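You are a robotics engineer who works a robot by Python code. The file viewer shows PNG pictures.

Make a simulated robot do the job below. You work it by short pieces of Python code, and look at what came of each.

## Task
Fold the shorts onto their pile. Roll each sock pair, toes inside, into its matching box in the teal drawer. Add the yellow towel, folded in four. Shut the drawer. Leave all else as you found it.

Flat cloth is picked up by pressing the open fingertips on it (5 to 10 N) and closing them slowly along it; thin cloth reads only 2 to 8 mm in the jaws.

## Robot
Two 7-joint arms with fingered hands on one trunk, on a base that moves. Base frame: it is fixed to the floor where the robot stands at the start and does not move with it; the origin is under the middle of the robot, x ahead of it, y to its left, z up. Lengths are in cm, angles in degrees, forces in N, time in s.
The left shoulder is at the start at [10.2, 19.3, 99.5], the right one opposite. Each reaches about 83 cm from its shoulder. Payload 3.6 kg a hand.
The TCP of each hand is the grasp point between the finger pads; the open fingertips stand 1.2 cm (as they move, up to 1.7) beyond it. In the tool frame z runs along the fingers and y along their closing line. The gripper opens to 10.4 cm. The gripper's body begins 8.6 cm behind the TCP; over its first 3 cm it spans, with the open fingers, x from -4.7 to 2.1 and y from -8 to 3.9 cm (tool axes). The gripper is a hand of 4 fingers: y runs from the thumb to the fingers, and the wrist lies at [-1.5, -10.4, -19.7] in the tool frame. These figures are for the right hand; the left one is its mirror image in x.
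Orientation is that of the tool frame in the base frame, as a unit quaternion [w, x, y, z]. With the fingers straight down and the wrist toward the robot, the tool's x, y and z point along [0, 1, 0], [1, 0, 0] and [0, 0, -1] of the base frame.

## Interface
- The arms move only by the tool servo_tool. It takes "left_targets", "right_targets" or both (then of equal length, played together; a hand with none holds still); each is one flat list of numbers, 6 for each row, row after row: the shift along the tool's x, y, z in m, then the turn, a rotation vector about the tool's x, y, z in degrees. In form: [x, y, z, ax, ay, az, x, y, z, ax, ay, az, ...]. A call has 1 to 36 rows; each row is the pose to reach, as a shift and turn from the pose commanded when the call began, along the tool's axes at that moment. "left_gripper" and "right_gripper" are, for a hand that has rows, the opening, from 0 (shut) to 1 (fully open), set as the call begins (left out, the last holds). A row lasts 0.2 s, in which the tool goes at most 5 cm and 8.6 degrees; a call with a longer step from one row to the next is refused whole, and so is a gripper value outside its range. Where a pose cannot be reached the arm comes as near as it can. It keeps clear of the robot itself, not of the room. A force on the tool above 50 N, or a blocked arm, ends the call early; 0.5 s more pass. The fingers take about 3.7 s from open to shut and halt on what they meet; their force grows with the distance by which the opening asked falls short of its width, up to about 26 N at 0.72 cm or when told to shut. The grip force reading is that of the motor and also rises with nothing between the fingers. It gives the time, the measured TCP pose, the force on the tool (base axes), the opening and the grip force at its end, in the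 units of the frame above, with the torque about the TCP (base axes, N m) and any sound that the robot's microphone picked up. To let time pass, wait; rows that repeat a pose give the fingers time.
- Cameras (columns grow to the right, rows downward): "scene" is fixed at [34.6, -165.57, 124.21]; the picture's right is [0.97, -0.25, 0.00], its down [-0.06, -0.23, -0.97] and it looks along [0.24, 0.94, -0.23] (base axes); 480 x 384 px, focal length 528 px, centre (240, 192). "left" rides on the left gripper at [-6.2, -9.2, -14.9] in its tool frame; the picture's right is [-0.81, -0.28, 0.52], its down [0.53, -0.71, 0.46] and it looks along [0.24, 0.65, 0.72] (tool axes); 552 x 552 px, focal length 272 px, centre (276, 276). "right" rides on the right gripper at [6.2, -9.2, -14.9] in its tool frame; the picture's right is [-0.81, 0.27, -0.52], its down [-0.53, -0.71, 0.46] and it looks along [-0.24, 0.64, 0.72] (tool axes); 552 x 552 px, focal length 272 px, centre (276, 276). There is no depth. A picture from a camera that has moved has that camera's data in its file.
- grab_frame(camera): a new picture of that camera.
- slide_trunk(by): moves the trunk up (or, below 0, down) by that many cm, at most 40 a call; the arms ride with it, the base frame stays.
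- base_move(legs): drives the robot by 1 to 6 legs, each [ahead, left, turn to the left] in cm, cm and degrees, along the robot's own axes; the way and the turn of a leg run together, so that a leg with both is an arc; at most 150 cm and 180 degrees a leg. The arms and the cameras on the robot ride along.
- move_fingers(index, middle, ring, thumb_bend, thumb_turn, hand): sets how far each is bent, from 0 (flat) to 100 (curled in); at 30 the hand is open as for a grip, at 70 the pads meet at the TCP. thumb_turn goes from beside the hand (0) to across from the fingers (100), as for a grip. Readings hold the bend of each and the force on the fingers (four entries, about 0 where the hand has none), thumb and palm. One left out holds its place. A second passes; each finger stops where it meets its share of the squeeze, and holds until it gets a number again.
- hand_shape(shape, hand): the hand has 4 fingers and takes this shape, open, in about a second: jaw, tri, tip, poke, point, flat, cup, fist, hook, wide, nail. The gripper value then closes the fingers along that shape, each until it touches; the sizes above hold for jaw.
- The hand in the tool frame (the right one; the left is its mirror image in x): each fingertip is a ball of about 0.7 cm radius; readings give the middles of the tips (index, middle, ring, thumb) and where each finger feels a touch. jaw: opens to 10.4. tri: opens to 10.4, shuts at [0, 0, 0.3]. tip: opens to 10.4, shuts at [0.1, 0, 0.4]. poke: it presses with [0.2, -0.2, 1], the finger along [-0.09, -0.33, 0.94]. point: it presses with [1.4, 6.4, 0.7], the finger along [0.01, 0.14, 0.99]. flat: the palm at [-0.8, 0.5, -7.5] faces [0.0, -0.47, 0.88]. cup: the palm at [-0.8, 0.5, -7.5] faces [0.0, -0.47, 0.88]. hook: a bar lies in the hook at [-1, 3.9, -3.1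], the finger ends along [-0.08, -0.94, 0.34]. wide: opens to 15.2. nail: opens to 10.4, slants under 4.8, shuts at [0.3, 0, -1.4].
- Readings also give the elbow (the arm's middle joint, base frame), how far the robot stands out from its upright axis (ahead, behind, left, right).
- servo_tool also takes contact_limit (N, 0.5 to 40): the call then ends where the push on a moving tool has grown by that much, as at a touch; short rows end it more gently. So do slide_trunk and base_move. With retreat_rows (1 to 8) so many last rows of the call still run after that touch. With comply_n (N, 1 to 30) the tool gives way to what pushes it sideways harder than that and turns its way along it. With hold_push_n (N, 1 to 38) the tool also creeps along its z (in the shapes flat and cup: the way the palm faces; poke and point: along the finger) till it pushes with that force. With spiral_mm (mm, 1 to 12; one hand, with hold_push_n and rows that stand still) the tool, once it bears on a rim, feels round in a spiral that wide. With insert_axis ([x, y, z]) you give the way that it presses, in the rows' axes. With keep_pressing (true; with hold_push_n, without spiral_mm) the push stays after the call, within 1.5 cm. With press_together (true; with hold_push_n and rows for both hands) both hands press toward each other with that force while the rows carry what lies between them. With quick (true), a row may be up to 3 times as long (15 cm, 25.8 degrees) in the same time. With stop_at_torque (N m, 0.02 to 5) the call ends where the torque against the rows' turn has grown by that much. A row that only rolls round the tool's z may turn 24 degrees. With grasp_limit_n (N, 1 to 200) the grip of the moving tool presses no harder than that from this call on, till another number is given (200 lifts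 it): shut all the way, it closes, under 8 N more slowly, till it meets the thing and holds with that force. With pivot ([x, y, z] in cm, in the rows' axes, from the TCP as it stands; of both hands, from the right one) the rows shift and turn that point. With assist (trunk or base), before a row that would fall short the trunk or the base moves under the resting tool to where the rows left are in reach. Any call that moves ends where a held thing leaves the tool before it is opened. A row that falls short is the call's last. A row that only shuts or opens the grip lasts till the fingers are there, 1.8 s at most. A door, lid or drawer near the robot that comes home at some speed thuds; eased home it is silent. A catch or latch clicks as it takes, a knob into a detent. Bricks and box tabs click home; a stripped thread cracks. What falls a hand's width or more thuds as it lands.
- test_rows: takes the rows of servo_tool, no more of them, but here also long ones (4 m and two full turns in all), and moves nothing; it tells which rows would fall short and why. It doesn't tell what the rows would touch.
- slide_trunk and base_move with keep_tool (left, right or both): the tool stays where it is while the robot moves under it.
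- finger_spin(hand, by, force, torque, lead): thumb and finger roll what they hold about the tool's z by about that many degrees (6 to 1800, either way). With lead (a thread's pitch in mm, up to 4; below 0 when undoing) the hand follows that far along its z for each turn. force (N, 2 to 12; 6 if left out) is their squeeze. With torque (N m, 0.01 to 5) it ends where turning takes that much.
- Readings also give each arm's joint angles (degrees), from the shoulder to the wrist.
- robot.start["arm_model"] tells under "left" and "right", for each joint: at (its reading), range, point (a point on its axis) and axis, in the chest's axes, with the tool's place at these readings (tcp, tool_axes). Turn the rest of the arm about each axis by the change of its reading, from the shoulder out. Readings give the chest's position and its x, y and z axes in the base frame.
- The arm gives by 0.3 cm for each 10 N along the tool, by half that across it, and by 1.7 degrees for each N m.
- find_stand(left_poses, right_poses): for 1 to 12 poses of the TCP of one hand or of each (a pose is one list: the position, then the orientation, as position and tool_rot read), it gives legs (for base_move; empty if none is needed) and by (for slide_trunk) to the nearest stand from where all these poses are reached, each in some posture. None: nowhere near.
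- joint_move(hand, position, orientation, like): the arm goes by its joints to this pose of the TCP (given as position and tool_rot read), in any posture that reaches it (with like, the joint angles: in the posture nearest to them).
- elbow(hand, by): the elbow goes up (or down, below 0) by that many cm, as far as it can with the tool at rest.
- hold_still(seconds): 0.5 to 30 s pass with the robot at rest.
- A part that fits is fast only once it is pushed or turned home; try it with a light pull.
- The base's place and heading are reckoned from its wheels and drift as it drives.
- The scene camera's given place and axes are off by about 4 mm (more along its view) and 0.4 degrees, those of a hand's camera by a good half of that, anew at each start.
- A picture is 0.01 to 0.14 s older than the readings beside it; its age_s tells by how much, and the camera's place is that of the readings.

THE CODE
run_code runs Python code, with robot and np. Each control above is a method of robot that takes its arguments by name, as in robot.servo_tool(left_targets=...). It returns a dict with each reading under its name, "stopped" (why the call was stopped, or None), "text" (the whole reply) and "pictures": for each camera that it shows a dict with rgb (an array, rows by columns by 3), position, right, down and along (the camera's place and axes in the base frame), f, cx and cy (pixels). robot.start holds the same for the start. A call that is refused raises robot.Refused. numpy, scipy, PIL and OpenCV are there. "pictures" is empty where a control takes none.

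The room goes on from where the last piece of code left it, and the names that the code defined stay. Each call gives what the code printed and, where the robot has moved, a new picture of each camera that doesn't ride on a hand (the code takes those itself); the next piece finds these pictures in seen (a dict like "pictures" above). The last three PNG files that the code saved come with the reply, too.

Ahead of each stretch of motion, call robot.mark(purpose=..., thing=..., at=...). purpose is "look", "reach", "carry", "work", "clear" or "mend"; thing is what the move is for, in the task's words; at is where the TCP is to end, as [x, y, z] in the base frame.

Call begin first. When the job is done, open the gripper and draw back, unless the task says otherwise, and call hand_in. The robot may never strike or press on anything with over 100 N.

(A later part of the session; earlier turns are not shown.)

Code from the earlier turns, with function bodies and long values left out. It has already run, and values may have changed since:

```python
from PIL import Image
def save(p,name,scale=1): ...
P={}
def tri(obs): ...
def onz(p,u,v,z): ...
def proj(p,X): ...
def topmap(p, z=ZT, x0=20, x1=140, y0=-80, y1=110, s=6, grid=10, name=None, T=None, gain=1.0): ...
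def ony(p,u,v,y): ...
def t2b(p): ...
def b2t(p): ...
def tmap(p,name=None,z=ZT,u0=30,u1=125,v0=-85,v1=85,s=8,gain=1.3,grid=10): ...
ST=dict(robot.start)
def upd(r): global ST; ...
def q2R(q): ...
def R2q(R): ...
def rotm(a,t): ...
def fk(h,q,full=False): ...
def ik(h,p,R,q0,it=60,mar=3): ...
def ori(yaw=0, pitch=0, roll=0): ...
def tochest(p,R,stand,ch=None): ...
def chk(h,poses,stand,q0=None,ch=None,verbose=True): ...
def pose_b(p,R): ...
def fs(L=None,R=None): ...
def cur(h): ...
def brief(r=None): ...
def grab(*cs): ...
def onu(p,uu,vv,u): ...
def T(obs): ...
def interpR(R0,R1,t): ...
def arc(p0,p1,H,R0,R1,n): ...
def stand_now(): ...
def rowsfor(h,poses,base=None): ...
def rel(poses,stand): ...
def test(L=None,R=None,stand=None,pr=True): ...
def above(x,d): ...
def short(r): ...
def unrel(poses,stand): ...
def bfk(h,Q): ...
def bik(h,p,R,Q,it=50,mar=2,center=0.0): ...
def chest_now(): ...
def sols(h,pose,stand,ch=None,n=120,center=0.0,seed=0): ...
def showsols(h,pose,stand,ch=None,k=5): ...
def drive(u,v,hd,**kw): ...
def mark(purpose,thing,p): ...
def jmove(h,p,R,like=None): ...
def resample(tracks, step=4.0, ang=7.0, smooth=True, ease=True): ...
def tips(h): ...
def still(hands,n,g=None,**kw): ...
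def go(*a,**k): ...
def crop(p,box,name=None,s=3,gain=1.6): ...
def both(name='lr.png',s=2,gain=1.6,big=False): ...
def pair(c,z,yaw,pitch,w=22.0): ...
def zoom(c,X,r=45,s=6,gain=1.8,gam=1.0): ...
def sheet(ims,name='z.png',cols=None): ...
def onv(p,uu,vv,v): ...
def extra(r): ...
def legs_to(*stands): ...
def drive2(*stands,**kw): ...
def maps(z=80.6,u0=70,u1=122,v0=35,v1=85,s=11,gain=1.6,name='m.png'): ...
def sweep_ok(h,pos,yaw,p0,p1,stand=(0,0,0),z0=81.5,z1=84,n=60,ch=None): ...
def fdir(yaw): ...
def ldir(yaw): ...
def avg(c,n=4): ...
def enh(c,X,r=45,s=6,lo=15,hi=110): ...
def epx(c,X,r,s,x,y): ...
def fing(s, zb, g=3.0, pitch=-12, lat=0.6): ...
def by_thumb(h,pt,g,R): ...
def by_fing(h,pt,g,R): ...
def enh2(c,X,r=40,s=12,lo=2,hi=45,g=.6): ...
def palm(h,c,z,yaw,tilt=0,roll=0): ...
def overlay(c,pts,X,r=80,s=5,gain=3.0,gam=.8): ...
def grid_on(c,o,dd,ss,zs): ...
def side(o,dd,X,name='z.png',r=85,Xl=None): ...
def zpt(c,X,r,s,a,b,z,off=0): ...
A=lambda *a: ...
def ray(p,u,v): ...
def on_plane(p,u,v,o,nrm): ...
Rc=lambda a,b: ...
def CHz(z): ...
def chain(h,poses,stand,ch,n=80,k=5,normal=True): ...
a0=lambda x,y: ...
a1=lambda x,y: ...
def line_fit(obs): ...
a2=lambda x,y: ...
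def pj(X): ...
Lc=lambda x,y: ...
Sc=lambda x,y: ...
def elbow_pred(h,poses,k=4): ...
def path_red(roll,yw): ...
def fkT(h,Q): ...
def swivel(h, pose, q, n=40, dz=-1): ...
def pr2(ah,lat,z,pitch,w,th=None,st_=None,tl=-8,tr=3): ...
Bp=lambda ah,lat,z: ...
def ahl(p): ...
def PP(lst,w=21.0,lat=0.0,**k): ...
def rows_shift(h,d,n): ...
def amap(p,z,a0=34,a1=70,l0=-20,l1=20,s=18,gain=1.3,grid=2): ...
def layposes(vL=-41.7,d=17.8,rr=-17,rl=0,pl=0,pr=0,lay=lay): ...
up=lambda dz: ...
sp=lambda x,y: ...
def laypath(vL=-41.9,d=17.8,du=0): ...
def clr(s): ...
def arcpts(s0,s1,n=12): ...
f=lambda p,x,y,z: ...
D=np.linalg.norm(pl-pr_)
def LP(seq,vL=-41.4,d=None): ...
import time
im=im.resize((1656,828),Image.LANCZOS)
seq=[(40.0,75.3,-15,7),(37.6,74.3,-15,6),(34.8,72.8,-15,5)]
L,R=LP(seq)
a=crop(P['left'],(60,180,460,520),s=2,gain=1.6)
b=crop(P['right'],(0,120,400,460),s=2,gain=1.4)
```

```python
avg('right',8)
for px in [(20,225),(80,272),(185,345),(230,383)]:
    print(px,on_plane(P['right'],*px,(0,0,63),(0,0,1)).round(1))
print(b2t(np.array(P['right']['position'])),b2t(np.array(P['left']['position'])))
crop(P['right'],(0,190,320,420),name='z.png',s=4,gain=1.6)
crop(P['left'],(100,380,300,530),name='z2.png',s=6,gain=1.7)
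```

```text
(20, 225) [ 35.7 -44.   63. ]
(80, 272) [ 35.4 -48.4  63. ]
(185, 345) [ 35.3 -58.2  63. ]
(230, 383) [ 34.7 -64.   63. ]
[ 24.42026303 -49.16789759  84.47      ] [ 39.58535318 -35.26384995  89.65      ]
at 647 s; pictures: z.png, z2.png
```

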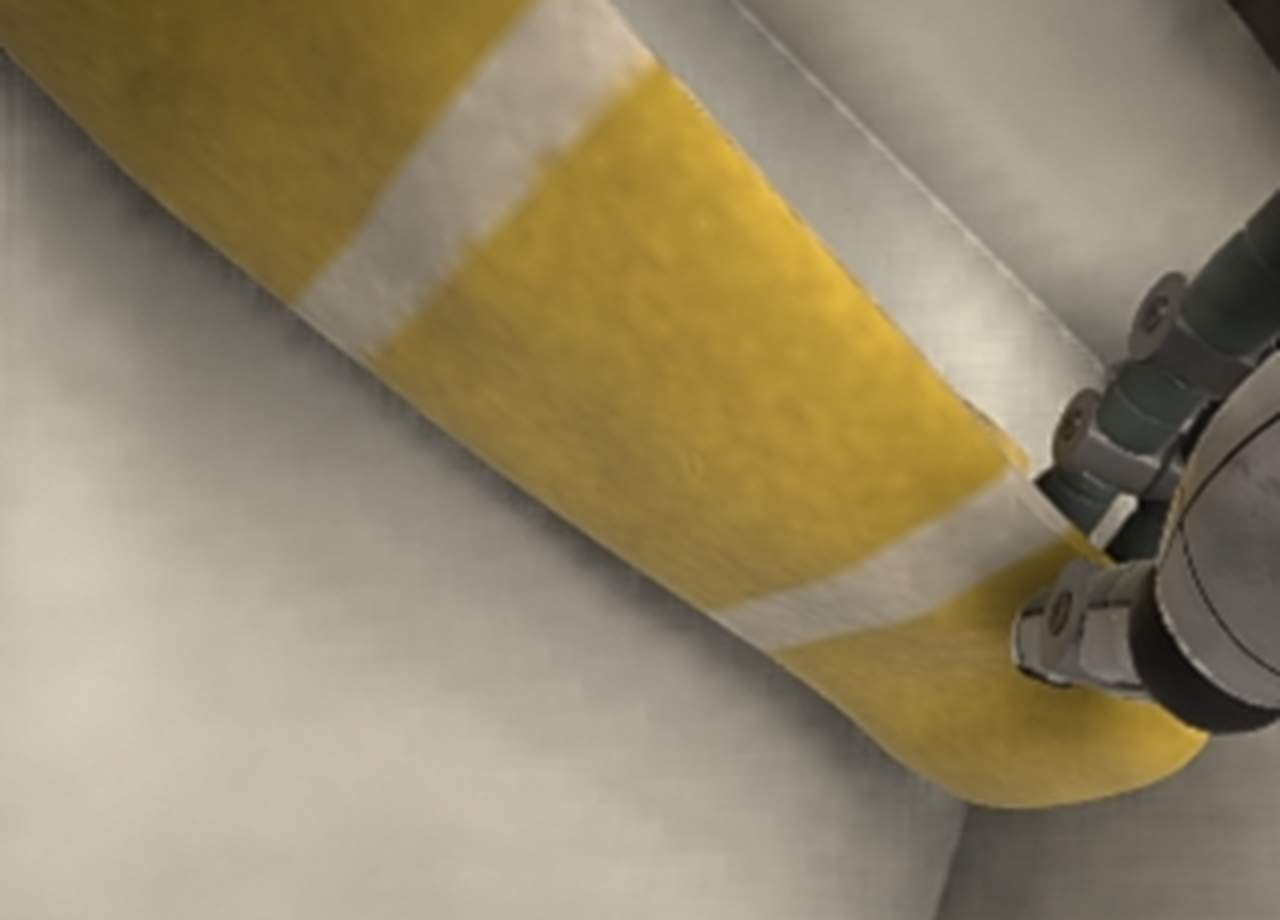

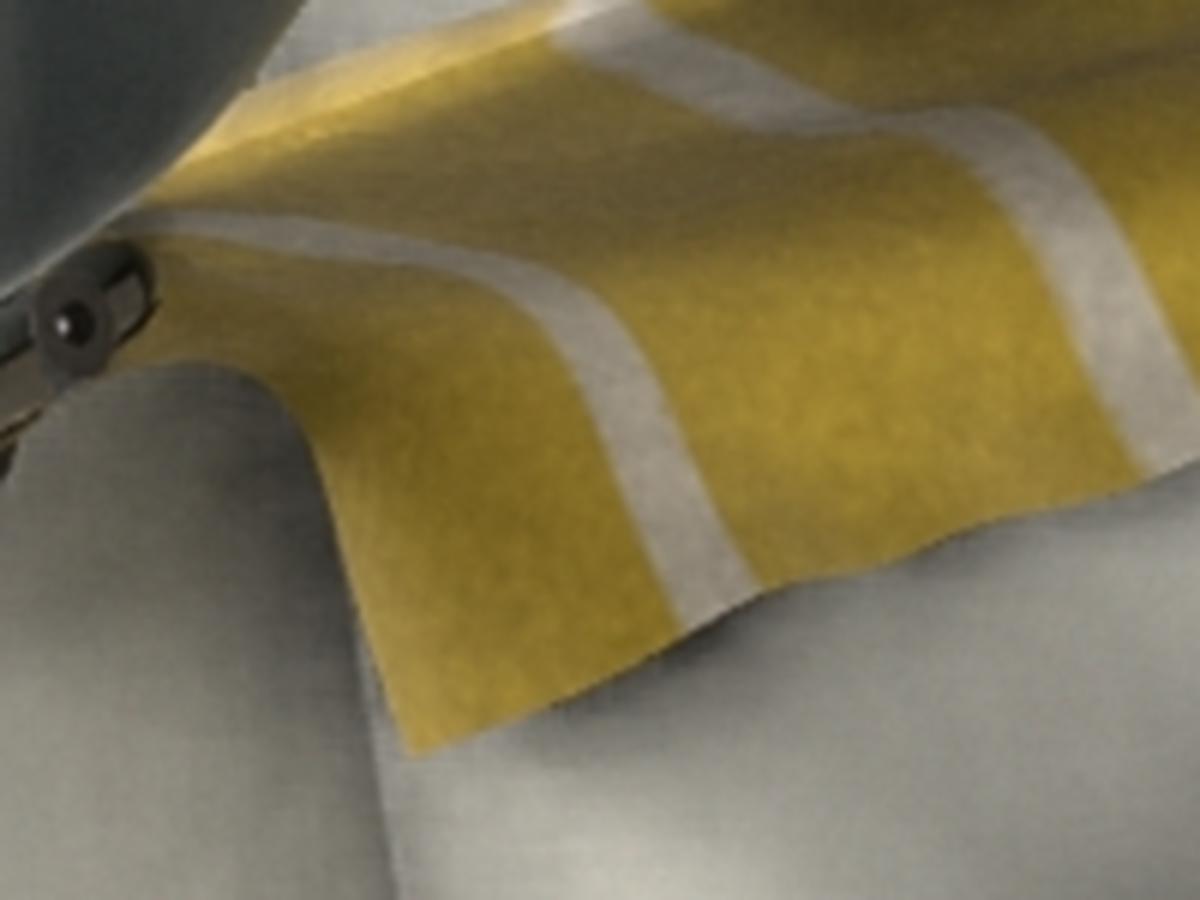

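```python
def LP2(uL,zL,aL,uR,zR,bR,vR=-59.05,d=None):
    d=d or D-0.15
    dv=np.sqrt(d*d-(uL-uR)**2-(zL-zR)**2)
    yaw=np.degrees(np.arctan2(uR-uL,dv));tl=np.degrees(np.arctan2(zL-zR,dv))
    return (A(uL,vR+dv,zL),ori(-179+yaw,aL,-tl*0.0)),(A(uR,vR,zR),ori(-1+yaw,bR,-16))
l,r_=LP2(34.3,74.9,-17,34.5,72.7,5)
mark('mend','yellow towel',l[0])
go(L=[l],R=[r_],step=0.8)
for c in ('left','right'): avg(c,4)
a=crop(P['left'],(270,290,410,450),s=5,gain=1.6);b=crop(P['right'],(0,120,400,460),s=2,gain=1.4)
sheet([a,b],'lr.png')
```

```text
t=648.3 stopped=None
 l p=[ 34.3 -41.6  74.9] y=[-0.96 -0.03 -0.29] z=[ 0.29  0.01 -0.96] F=[-0.8 -2.2 -0.6] gap=0.00 grip=15.8 ff=[0.0, 0.1, 0.0, 0.1, 0.0, 0.0] q=[126  16 -98  74 107 -68 -48]
 r p=[ 34.5 -59.1  72.8] y=[1.   0.01 0.08] z=[ 0.08 -0.28 -0.96] F=[ 0.6  1.9 -0.2] gap=0.00 grip=15.9 ff=[0.0, 0.1, 0.1, 0.0, 0.0, 0.1] q=[101  16 -50  50  78 -61 -64]
at 648 s; pictures: scene, lr.png
```

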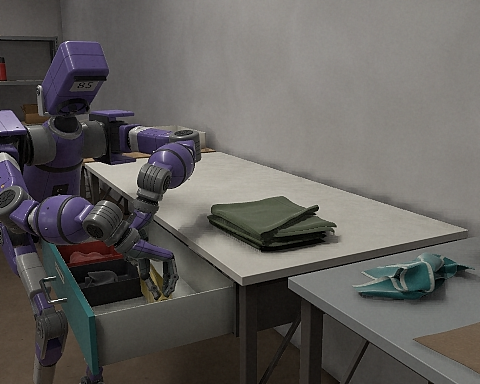

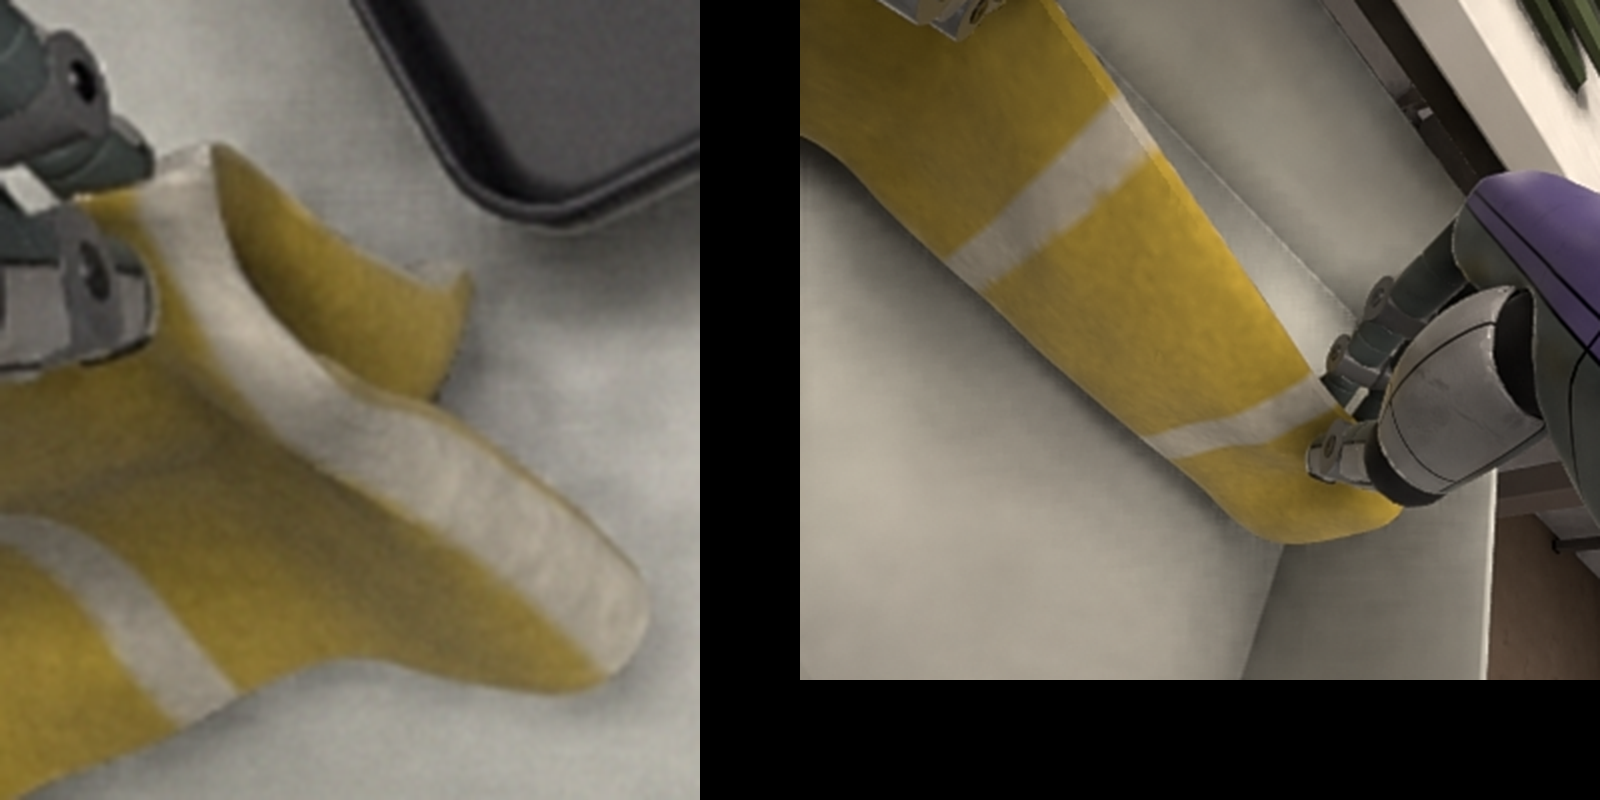

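```python
w=[LP2(31.5,74.1,-17,32.2,71.5,4),LP2(28.7,71.5,-15,29.7,69.3,2),LP2(26.9,68.3,-12,27.5,67.1,0),LP2(26.2,65.9,-10,26.5,65.9,-2)]
L=[x[0] for x in w];R=[x[1] for x in w]
r=test(L,R,pr=False);print(r['text'][:60])
mark('work','yellow towel',R[-1][0])
go(L=L,R=R,step=1.3)
print(b2t(ST['left_elbow']),b2t(ST['right_elbow']))
for c in ('left','right','scene'): avg(c,4)
a=crop(P['left'],(0,0,552,552),s=1,gain=1.6);b=crop(P['right'],(0,0,552,552),s=1,gain=1.4)
im=Image.new('RGB',(1104,552));im.paste(a,(0,0));im.paste(b,(552,0));im=im.resize((1656,828),Image.LANCZOS);im.save('lr.png')
crop(P['scene'],(30,150,230,350),name='s.png',s=5,gain=1.4)
```

```text
every row is in reach
left fingertips at the last pose, as n
t=651.0 stopped=None
 l p=[ 26.2 -41.4  65.9] y=[-0.98 -0.03 -0.17] z=[ 0.17  0.01 -0.98] F=[-1.1 -1.9  1.1] gap=0.00 grip=16.0 ff=[0.0, 0.0, 0.0, 0.1, 0.0, 0.0] q=[115   6 -98  66 103 -57 -50]
 r p=[ 26.5 -59.   65.9] y=[ 1.    0.   -0.03] z=[-0.03 -0.27 -0.96] F=[0.8 2.1 0.2] gap=0.00 grip=15.6 ff=[0.1, 0.0, 0.0, 0.0, 0.0, 0.0] q=[ 96  23 -52  51  78 -59 -69]
[ 51.49104497 -21.62156997  94.4       ] [  2.87746035 -29.77751202  87.8       ]
at 651 s; pictures: scene, lr.png, s.png
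```

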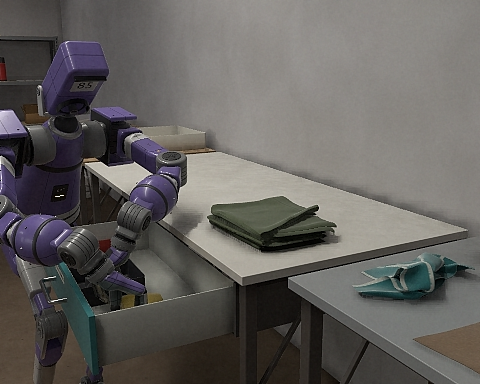

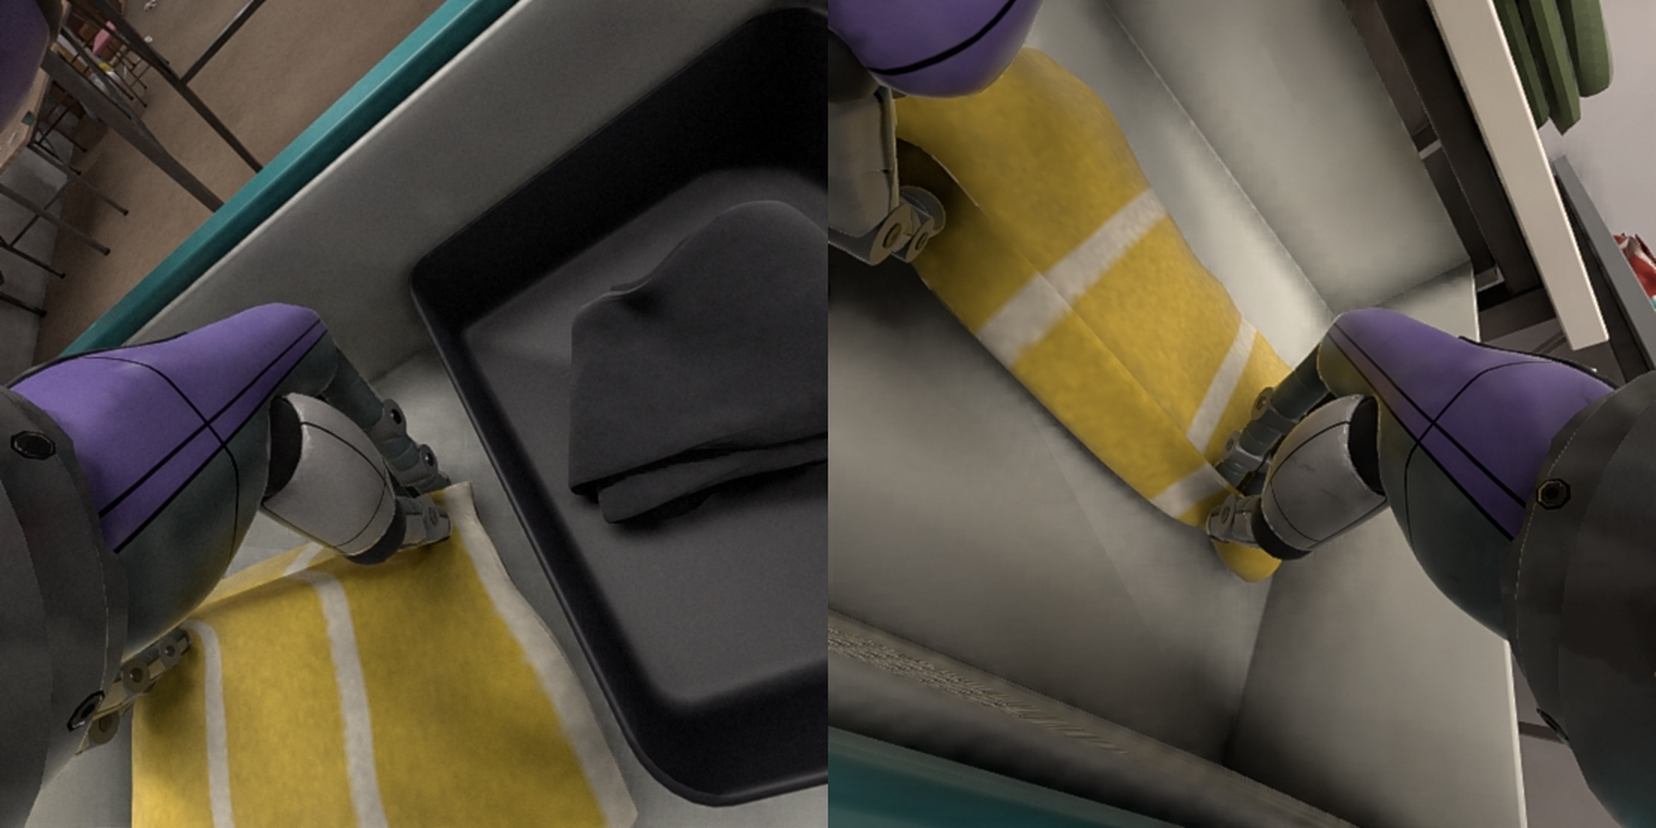

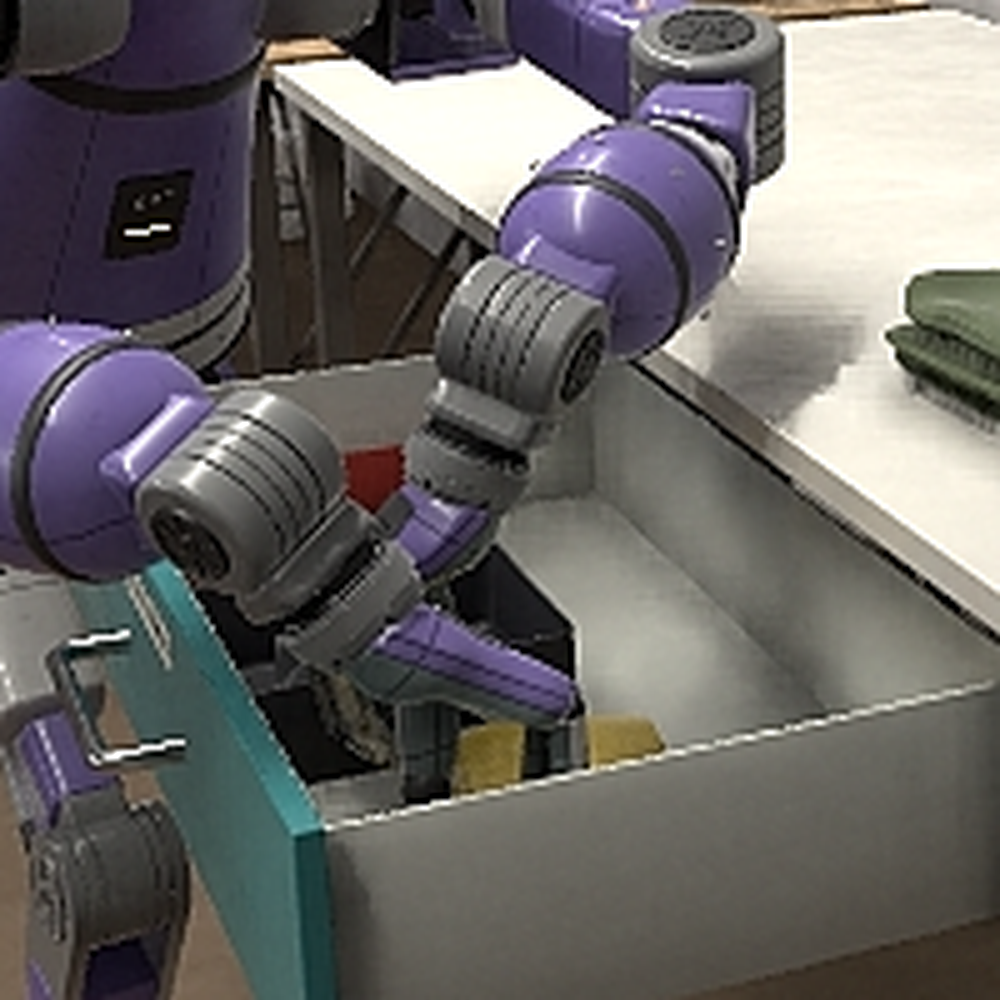

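```python
mark('clear','yellow towel',A(26.0,-59,66.9))
r=upd(robot.servo_tool(left_targets=rows_shift('left',[-1.1,0,0.8],7),right_targets=rows_shift('right',[-0.6,0,1.0],7),left_gripper=0.38,right_gripper=0.38));extra(r)
brief()
for c in ('left','right'): avg(c,4)
a=crop(P['left'],(0,0,552,552),s=1,gain=1.6);b=crop(P['right'],(0,0,552,552),s=1,gain=1.4)
im=Image.new('RGB',(1104,552));im.paste(a,(0,0));im.paste(b,(552,0));im=im.resize((1656,828),Image.LANCZOS);im.save('lr.png')
```

```text
t=653.6 stopped=None
 l p=[ 25.1 -41.5  66.7] y=[-0.98 -0.04 -0.17] z=[ 0.17  0.01 -0.98] F=[-0.7 -0.3  0.3] gap=3.99 grip=0.0 ff=[0.0, 0.0, 0.1, 0.0, 0.0, 0.0] q=[115   5 -98  66 103 -58 -48]
 r p=[ 26.  -59.   66.9] y=[ 1.    0.   -0.03] z=[-0.03 -0.27 -0.96] F=[ 0.3 -0.1 -0.6] gap=4.03 grip=0.1 ff=[0.0, 0.0, 0.1, 0.0, 0.0, 0.0] q=[ 96  24 -52  53  78 -61 -68]
at 654 s; pictures: scene, lr.png
```

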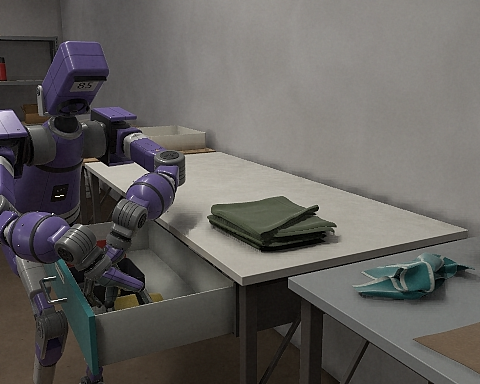

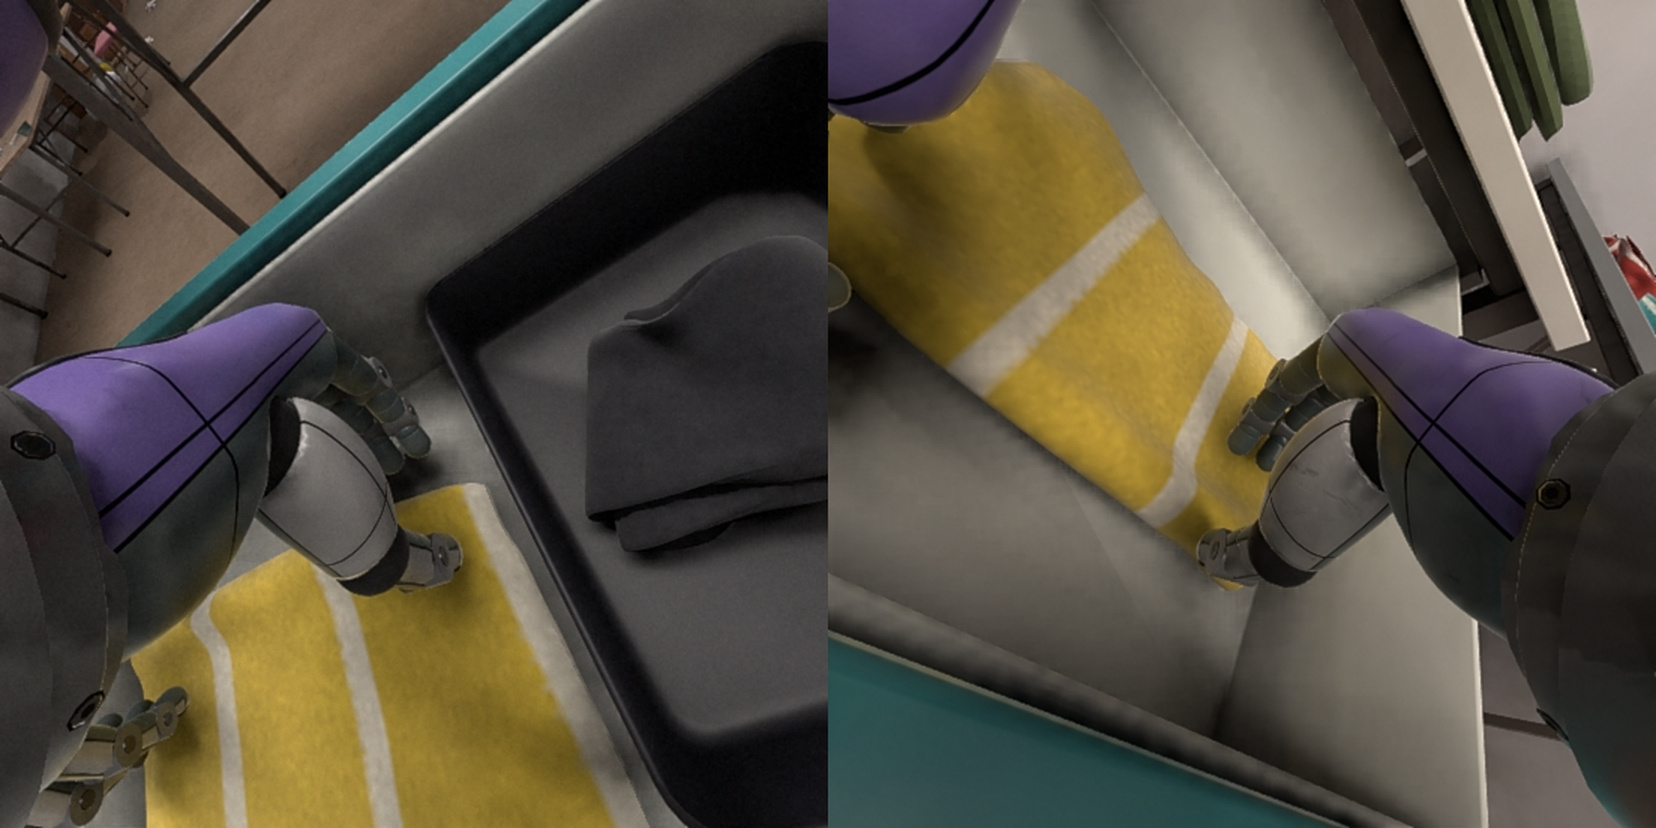

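```python
pl,Rl=cur('left');pr_,Rr=cur('right')
Lw=[(A(26,-41.5,72),Rl),(A(39,-40,87),ori(-178,-8,0))]
Rw=[(A(26.2,-58.5,72.5),Rr),(A(20,-50,84),ori(-3,8,-12))]
r=test(Lw,Rw,pr=False);print(r['text'][:60])
mark('clear','yellow towel',Rw[-1][0])
go(L=Lw,R=Rw,step=2.6)
print(b2t(ST['left_elbow']),b2t(ST['right_elbow']))
for c in ('left','right','scene'): avg(c,5)
a=crop(P['left'],(0,0,552,552),s=1,gain=1.6);b=crop(P['right'],(0,0,552,552),s=1,gain=1.4)
im=Image.new('RGB',(1104,552));im.paste(a,(0,0));im.paste(b,(552,0));im=im.resize((1656,828),Image.LANCZOS);im.save('lr.png')
maps(z=64.2,u0=14,u1=50,v0=-70,v1=-30,s=18,gain=1.5)
```

```text
every row is in reach
left fingertips at the last pose, as n
t=656.2 stopped=None
 l p=[ 39.  -39.9  87.1] y=[-0.99 -0.04 -0.14] z=[ 0.14  0.   -0.99] F=[-0.8 -0.1  0. ] gap=3.99 grip=0.2 ff=[0.1, 0.1, 0.0, 0.0, 0.0, 0.0] q=[134  28 -88  81 117 -77 -51]
 r p=[ 20.1 -50.   84. ] y=[ 0.99 -0.02  0.13] z=[ 0.12 -0.21 -0.97] F=[ 0.2 -0.1 -0.7] gap=4.03 grip=0.0 ff=[0.0, 0.0, 0.0, 0.0, 0.0, 0.0] q=[ 95  48 -42  94  90 -72 -44]
[ 62.16009596 -16.96739433 105.        ] [-10.44956918 -26.60256574  91.7       ]
at 656 s; pictures: scene, lr.png, m.png
```

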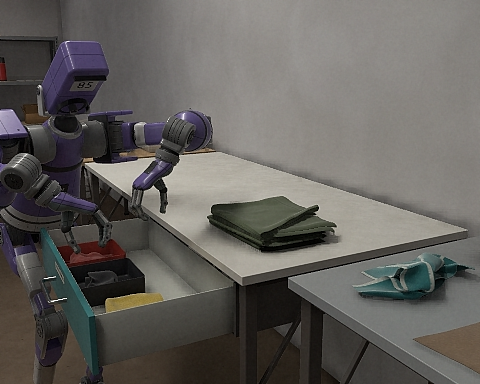

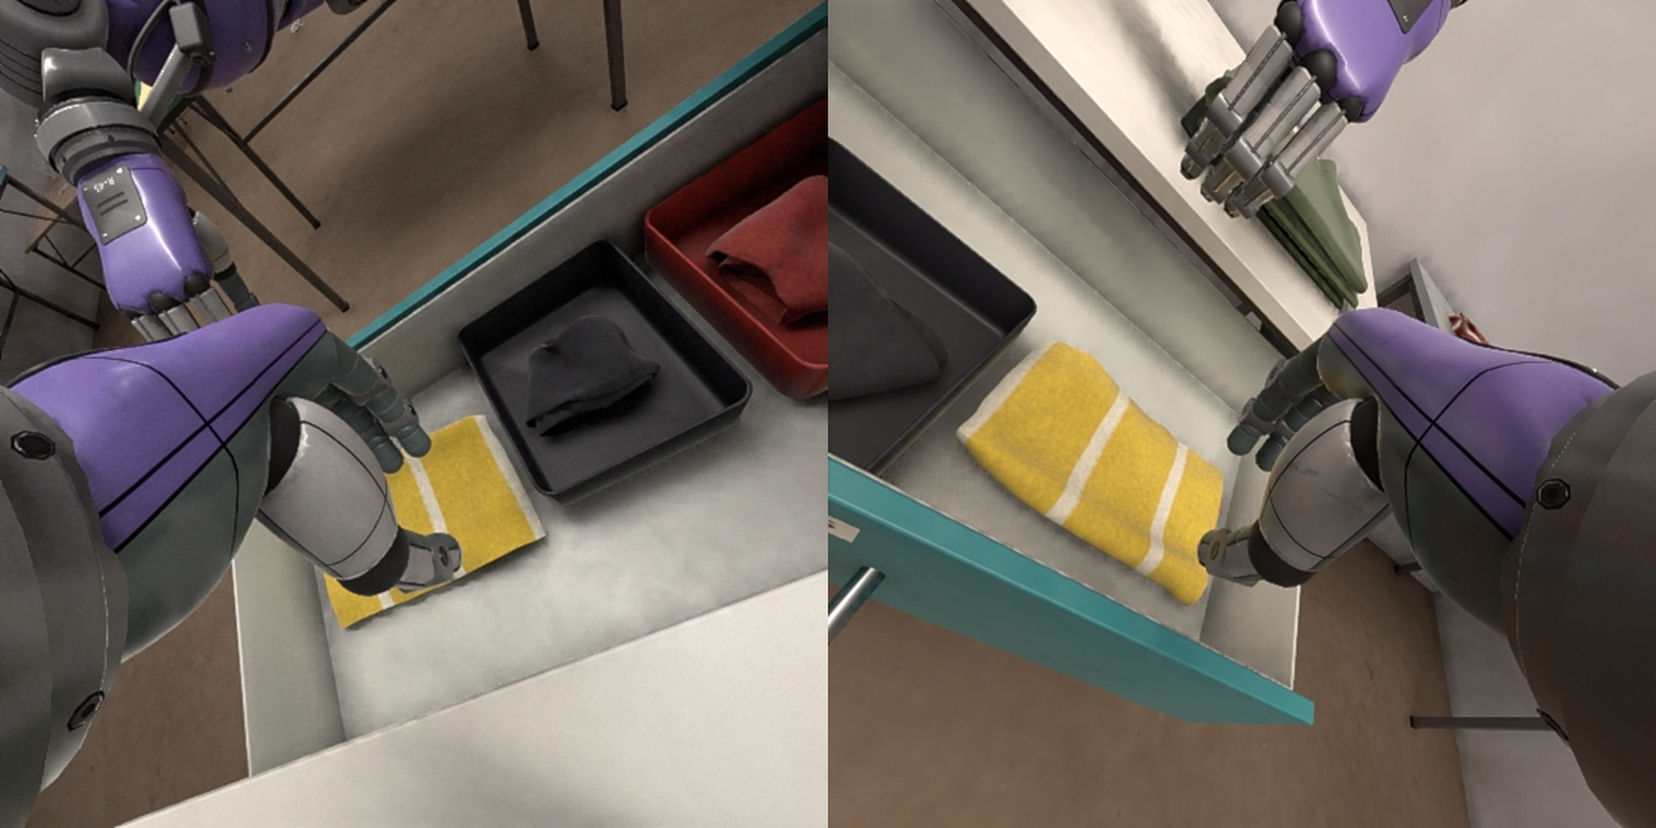

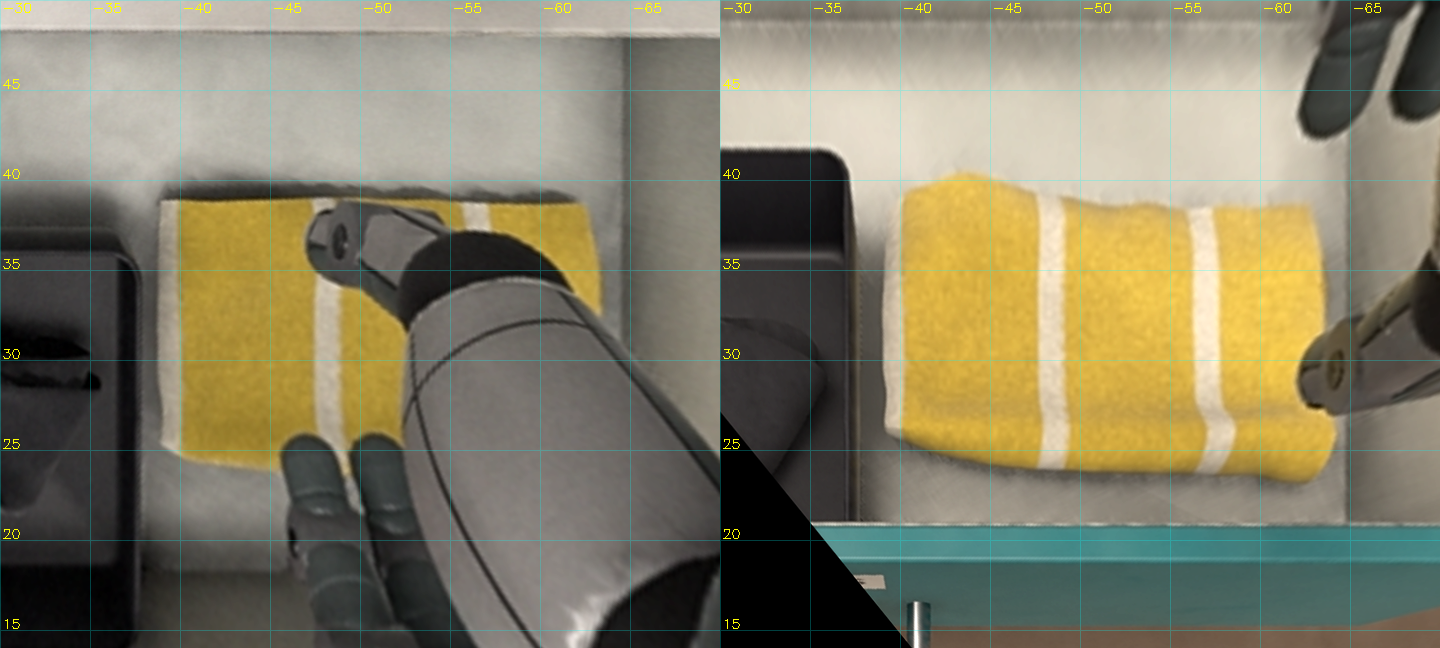

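```python
avg('scene',10)
a=crop(P['scene'],(60,235,180,325),s=7,gain=1.5);b=crop(P['left'],(200,250,390,430),s=4,gain=1.8)
sheet([a,b],'z.png')
s_=stand_now();ch=chest_now()
for yaw in (0,-15,-30):
  for pit in (50,60):
    R=[cur('right'),(A(6,-30,81),ori(yaw,40)),(A(11,-20,69.5),ori(yaw,pit)),(A(30,-20,69.5),ori(yaw,pit)),(A(47.5,-20,69.5),ori(yaw,pit))]
    print(yaw,pit,chain('right',R,s_,ch))
R=[(A(6,-30,81),ori(-10,40)),(A(11,-20,69.5),ori(-10,55)),(A(30,-20,69.5),ori(-10,55)),(A(47.5,-20,69.5),ori(-10,55))]
elbow_pred('right',R)
f=lambda p,x,y,z:on_plane(p,(x-828)/1.5,y/1.5,(0,0,z),(0,0,1)).round(1)
print(f(P['right'],1313,703,75),f(P['right'],828,471,75))
```

```text
0 50 21 [ 87  41 -25  95  81 -83 -45] [ 29   1 -28 111  72 -51 -70]
0 60 28 [ 93  48 -38  95 -91  74 136] [ 37  14 -41 104 -74  32  88]
-15 50 14 [ 87  41 -25  95  81 -83 -45] [ 16  -8 -26 116  58 -43 -72]
-15 60 21 [ 96  50 -44  95 -88  71 136] [ 50  26 -70 110  74  13 -53]
-30 50 9 [127  58 -89  95 -68  50 131] [  73   23 -100  118  125   55  -91]
-30 60 9 [ 96  50 -44  95 -88  71 136] [ 66  24 -96 111 103  50 -78]
[  6. -30.  81.] elb [-21.   0.  86.] wr [-15. -28.  89.] [  0  52  38 120 132 -66 -73] [0.]
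[ 11.  -20.   69.5] elb [-13.  10.  80.] wr [-11. -18.  72.] [  -6   26   23  115  130  -74 -101] [0.]
[ 30.  -20.   69.5] elb [-6.  8. 74.] wr [  8. -18.  72.] [  7  18  -7 124 103 -50 -90] [0.]
[ 47.5 -20.   69.5] elb [ 6.  3. 71.] wr [ 25. -18.  72.] [ 23   1 -30 112  75 -38 -78] [0.]
[ 16.8 -67.3  75. ] [ 16.5 -37.4  75. ]
at 656 s; pictures: z.png
```

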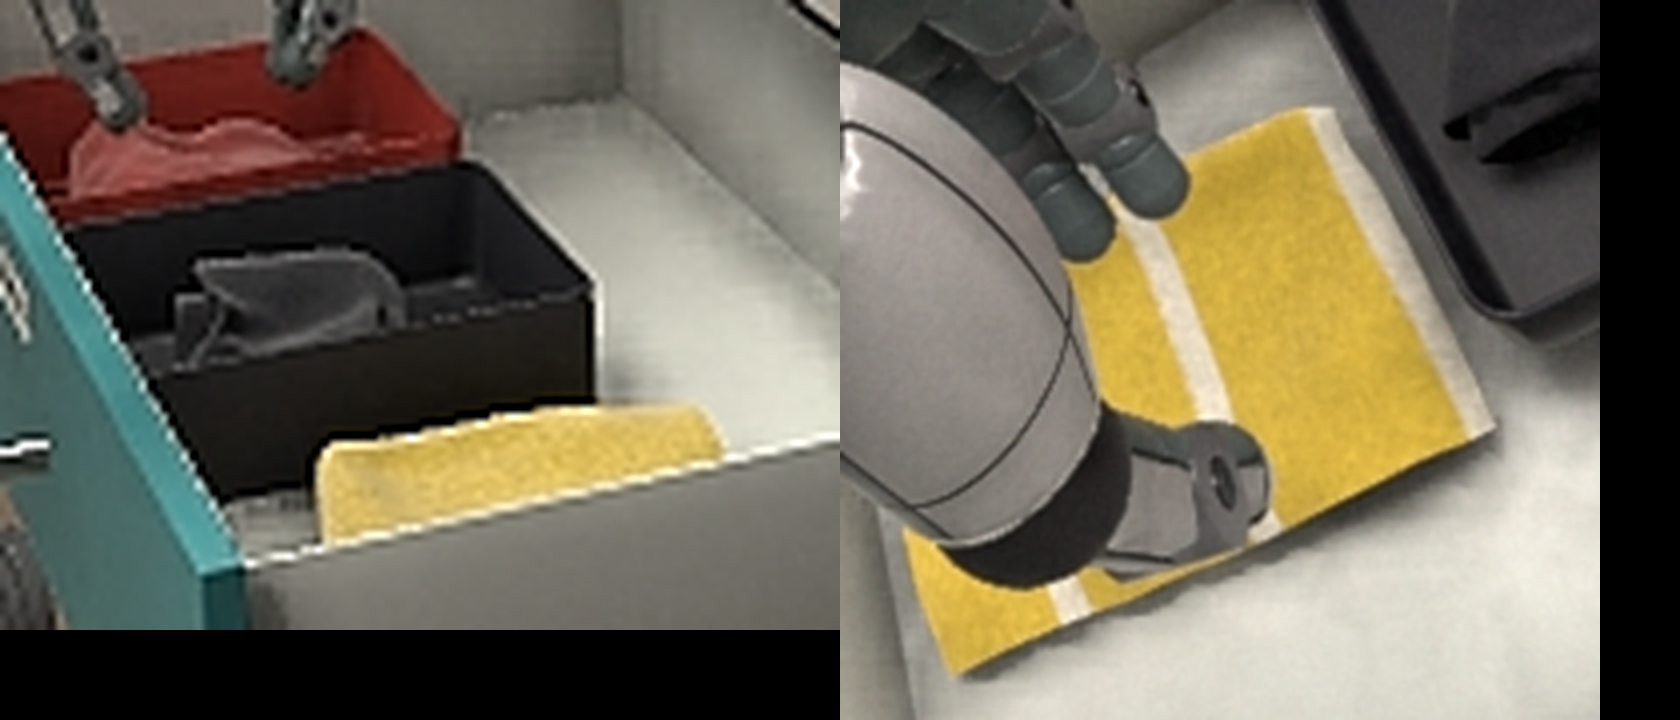

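```python
print(on_plane(P['scene'],140,292.9,(0,-39.5,0),(0,1,0)).round(1),on_plane(P['scene'],60+592/7,235+293/7,(0,-36.8,0),(0,1,0)).round(1))
for yaw in (0,-10):
    R=[(A(9.5,-47.5,80),ori(yaw,35,-4)),(A(9.8,-46.5,69.5),ori(yaw,56)),(A(13,-46.5,67.8),ori(yaw,58)),(A(30,-46.5,67.8),ori(yaw,58)),(A(45.6,-46.5,67.8),ori(yaw,58))]
    r=test(None,R,pr=False);print(yaw,r['text'][:200])
    elbow_pred('right',R)
```

```text
[ 33.4 -39.5  64.5] [ 35.7 -36.8  67.7]
0 every row is in reach
right fingertips at the last pose, as now bent (base frame): [[56.8, -33.8, 69.9], [57.1, -35.5, 70.0], [57.2, -37.1, 70.1], [54.0, -35.0, 65.3]]
[  9.5 -47.5  80. ] elb [-16. -20.  88.] wr [-10. -48.  90.] [ 70  58 -23  78 130 -76 -82] [0.]
[  9.8 -46.5  69.5] elb [ -9. -21.  82.] wr [-12. -48.  72.] [  67   41  -21   44  140  -93 -106] [0.]
[ 13.  -46.5  67.8] elb [ -7. -21.  81.] wr [ -9. -48.  69.] [  68   36  -22   42  139  -92 -109] [0.]
[ 30.  -46.5  67.8] elb [ -0. -22.  78.] wr [  8. -48.  69.] [  68   24  -27   54  133  -71 -105] [0.]
[ 45.6 -46.5  67.8] elb [ 11. -24.  80.] wr [ 23. -48.  69.] [  79    4  -32   37  129  -63 -111] [0.]
-10 every row is in reach
right fingertips at the last pose, as now bent (base frame): [[56.9, -34.1, 69.9], [57.0, -35.8, 70.0], [56.8, -37.4, 70.1], [54.0, -34.8, 65.3]]
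[  9.5 -47.5  80. ] elb [-18. -17.  89.] wr [-10. -45.  90.] [ 60  63 -18  88 130 -61 -77] [0.]
[  9.8 -46.5  69.5] elb [-12. -16.  80.] wr [-12. -44.  72.] [  54   44  -13   61  143  -77 -104] [0.]
[ 13.  -46.5  67.8] elb [-10. -17.  79.] wr [ -9. -44.  69.] [  55   39  -15   59  142  -76 -107] [0.]
[ 30.  -46.5  67.8] elb [ -3. -18.  76.] wr [  8. -44.  69.] [  59   26  -24   68  133  -57 -103] [0.]
[ 45.6 -46.5  67.8] elb [  8. -21.  76.] wr [ 23. -44.  69.] [  69    8  -31   56  127  -47 -107] [0.]
at 656 s; pictures: scene
```

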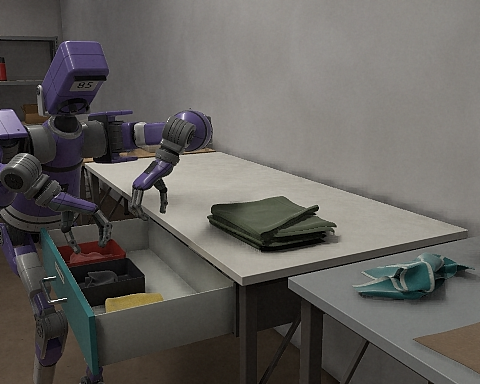

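```python
Rw=[(A(10,-47.5,80.5),ori(-4,33,-4)),(A(9.3,-46.7,73),ori(-5,50)),(A(11.5,-46.5,67.9),ori(-5,58))]
Lw=[(A(40,-35,90),ori(-176,-6)),(A(41,-30,92.5),ori(-174,-3)),(A(42,-27,94),ori(-172,0))]
r=test(Lw,Rw,pr=False);print(r['text'][:60])
mark('reach','teal drawer',Rw[-1][0])
go(L=Lw,R=Rw,step=3)
print(b2t(ST['left_elbow']),b2t(ST['right_elbow']),tips('right'))
for c in ('left','right'): avg(c,3)
a=crop(P['left'],(0,0,552,552),s=1,gain=1.6);b=crop(P['right'],(0,0,552,552),s=1,gain=1.4)
im=Image.new('RGB',(1104,552));im.paste(a,(0,0));im.paste(b,(552,0));im=im.resize((1656,828),Image.LANCZOS);im.save('lr.png')
```

```text
every row is in reach
left fingertips at the last pose, as n
t=658.6 stopped=None
 l p=[ 42. -27.  94.] y=[-0.99 -0.14  0.  ] z=[-0. -0. -1.] F=[-0.6 -0.4 -0.2] gap=3.99 grip=0.1 ff=[0.1, 0.1, 0.1, 0.0, 0.0, 0.0] q=[138  54 -81 113 125 -73 -36]
 r p=[ 11.6 -46.5  67.8] y=[ 0.53 -0.05  0.85] z=[ 0.84 -0.08 -0.53] F=[ 0.3 -0.5 -0.5] gap=4.03 grip=0.1 ff=[0.0, 0.0, 0.0, 0.1, 0.0, 0.0] q=[  62   38  -16   49  139  -87 -107]
[ 71.03722719  -6.02680289 106.        ] [ -8.64193553 -19.01491389  79.7       ] [[ 13.5 -46.   70. ]
 [ 13.2 -47.8  69.9]
 [ 12.8 -49.3  70.1]
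 [ 10.4 -46.4  65.2]]
at 659 s; pictures: scene, lr.png
```

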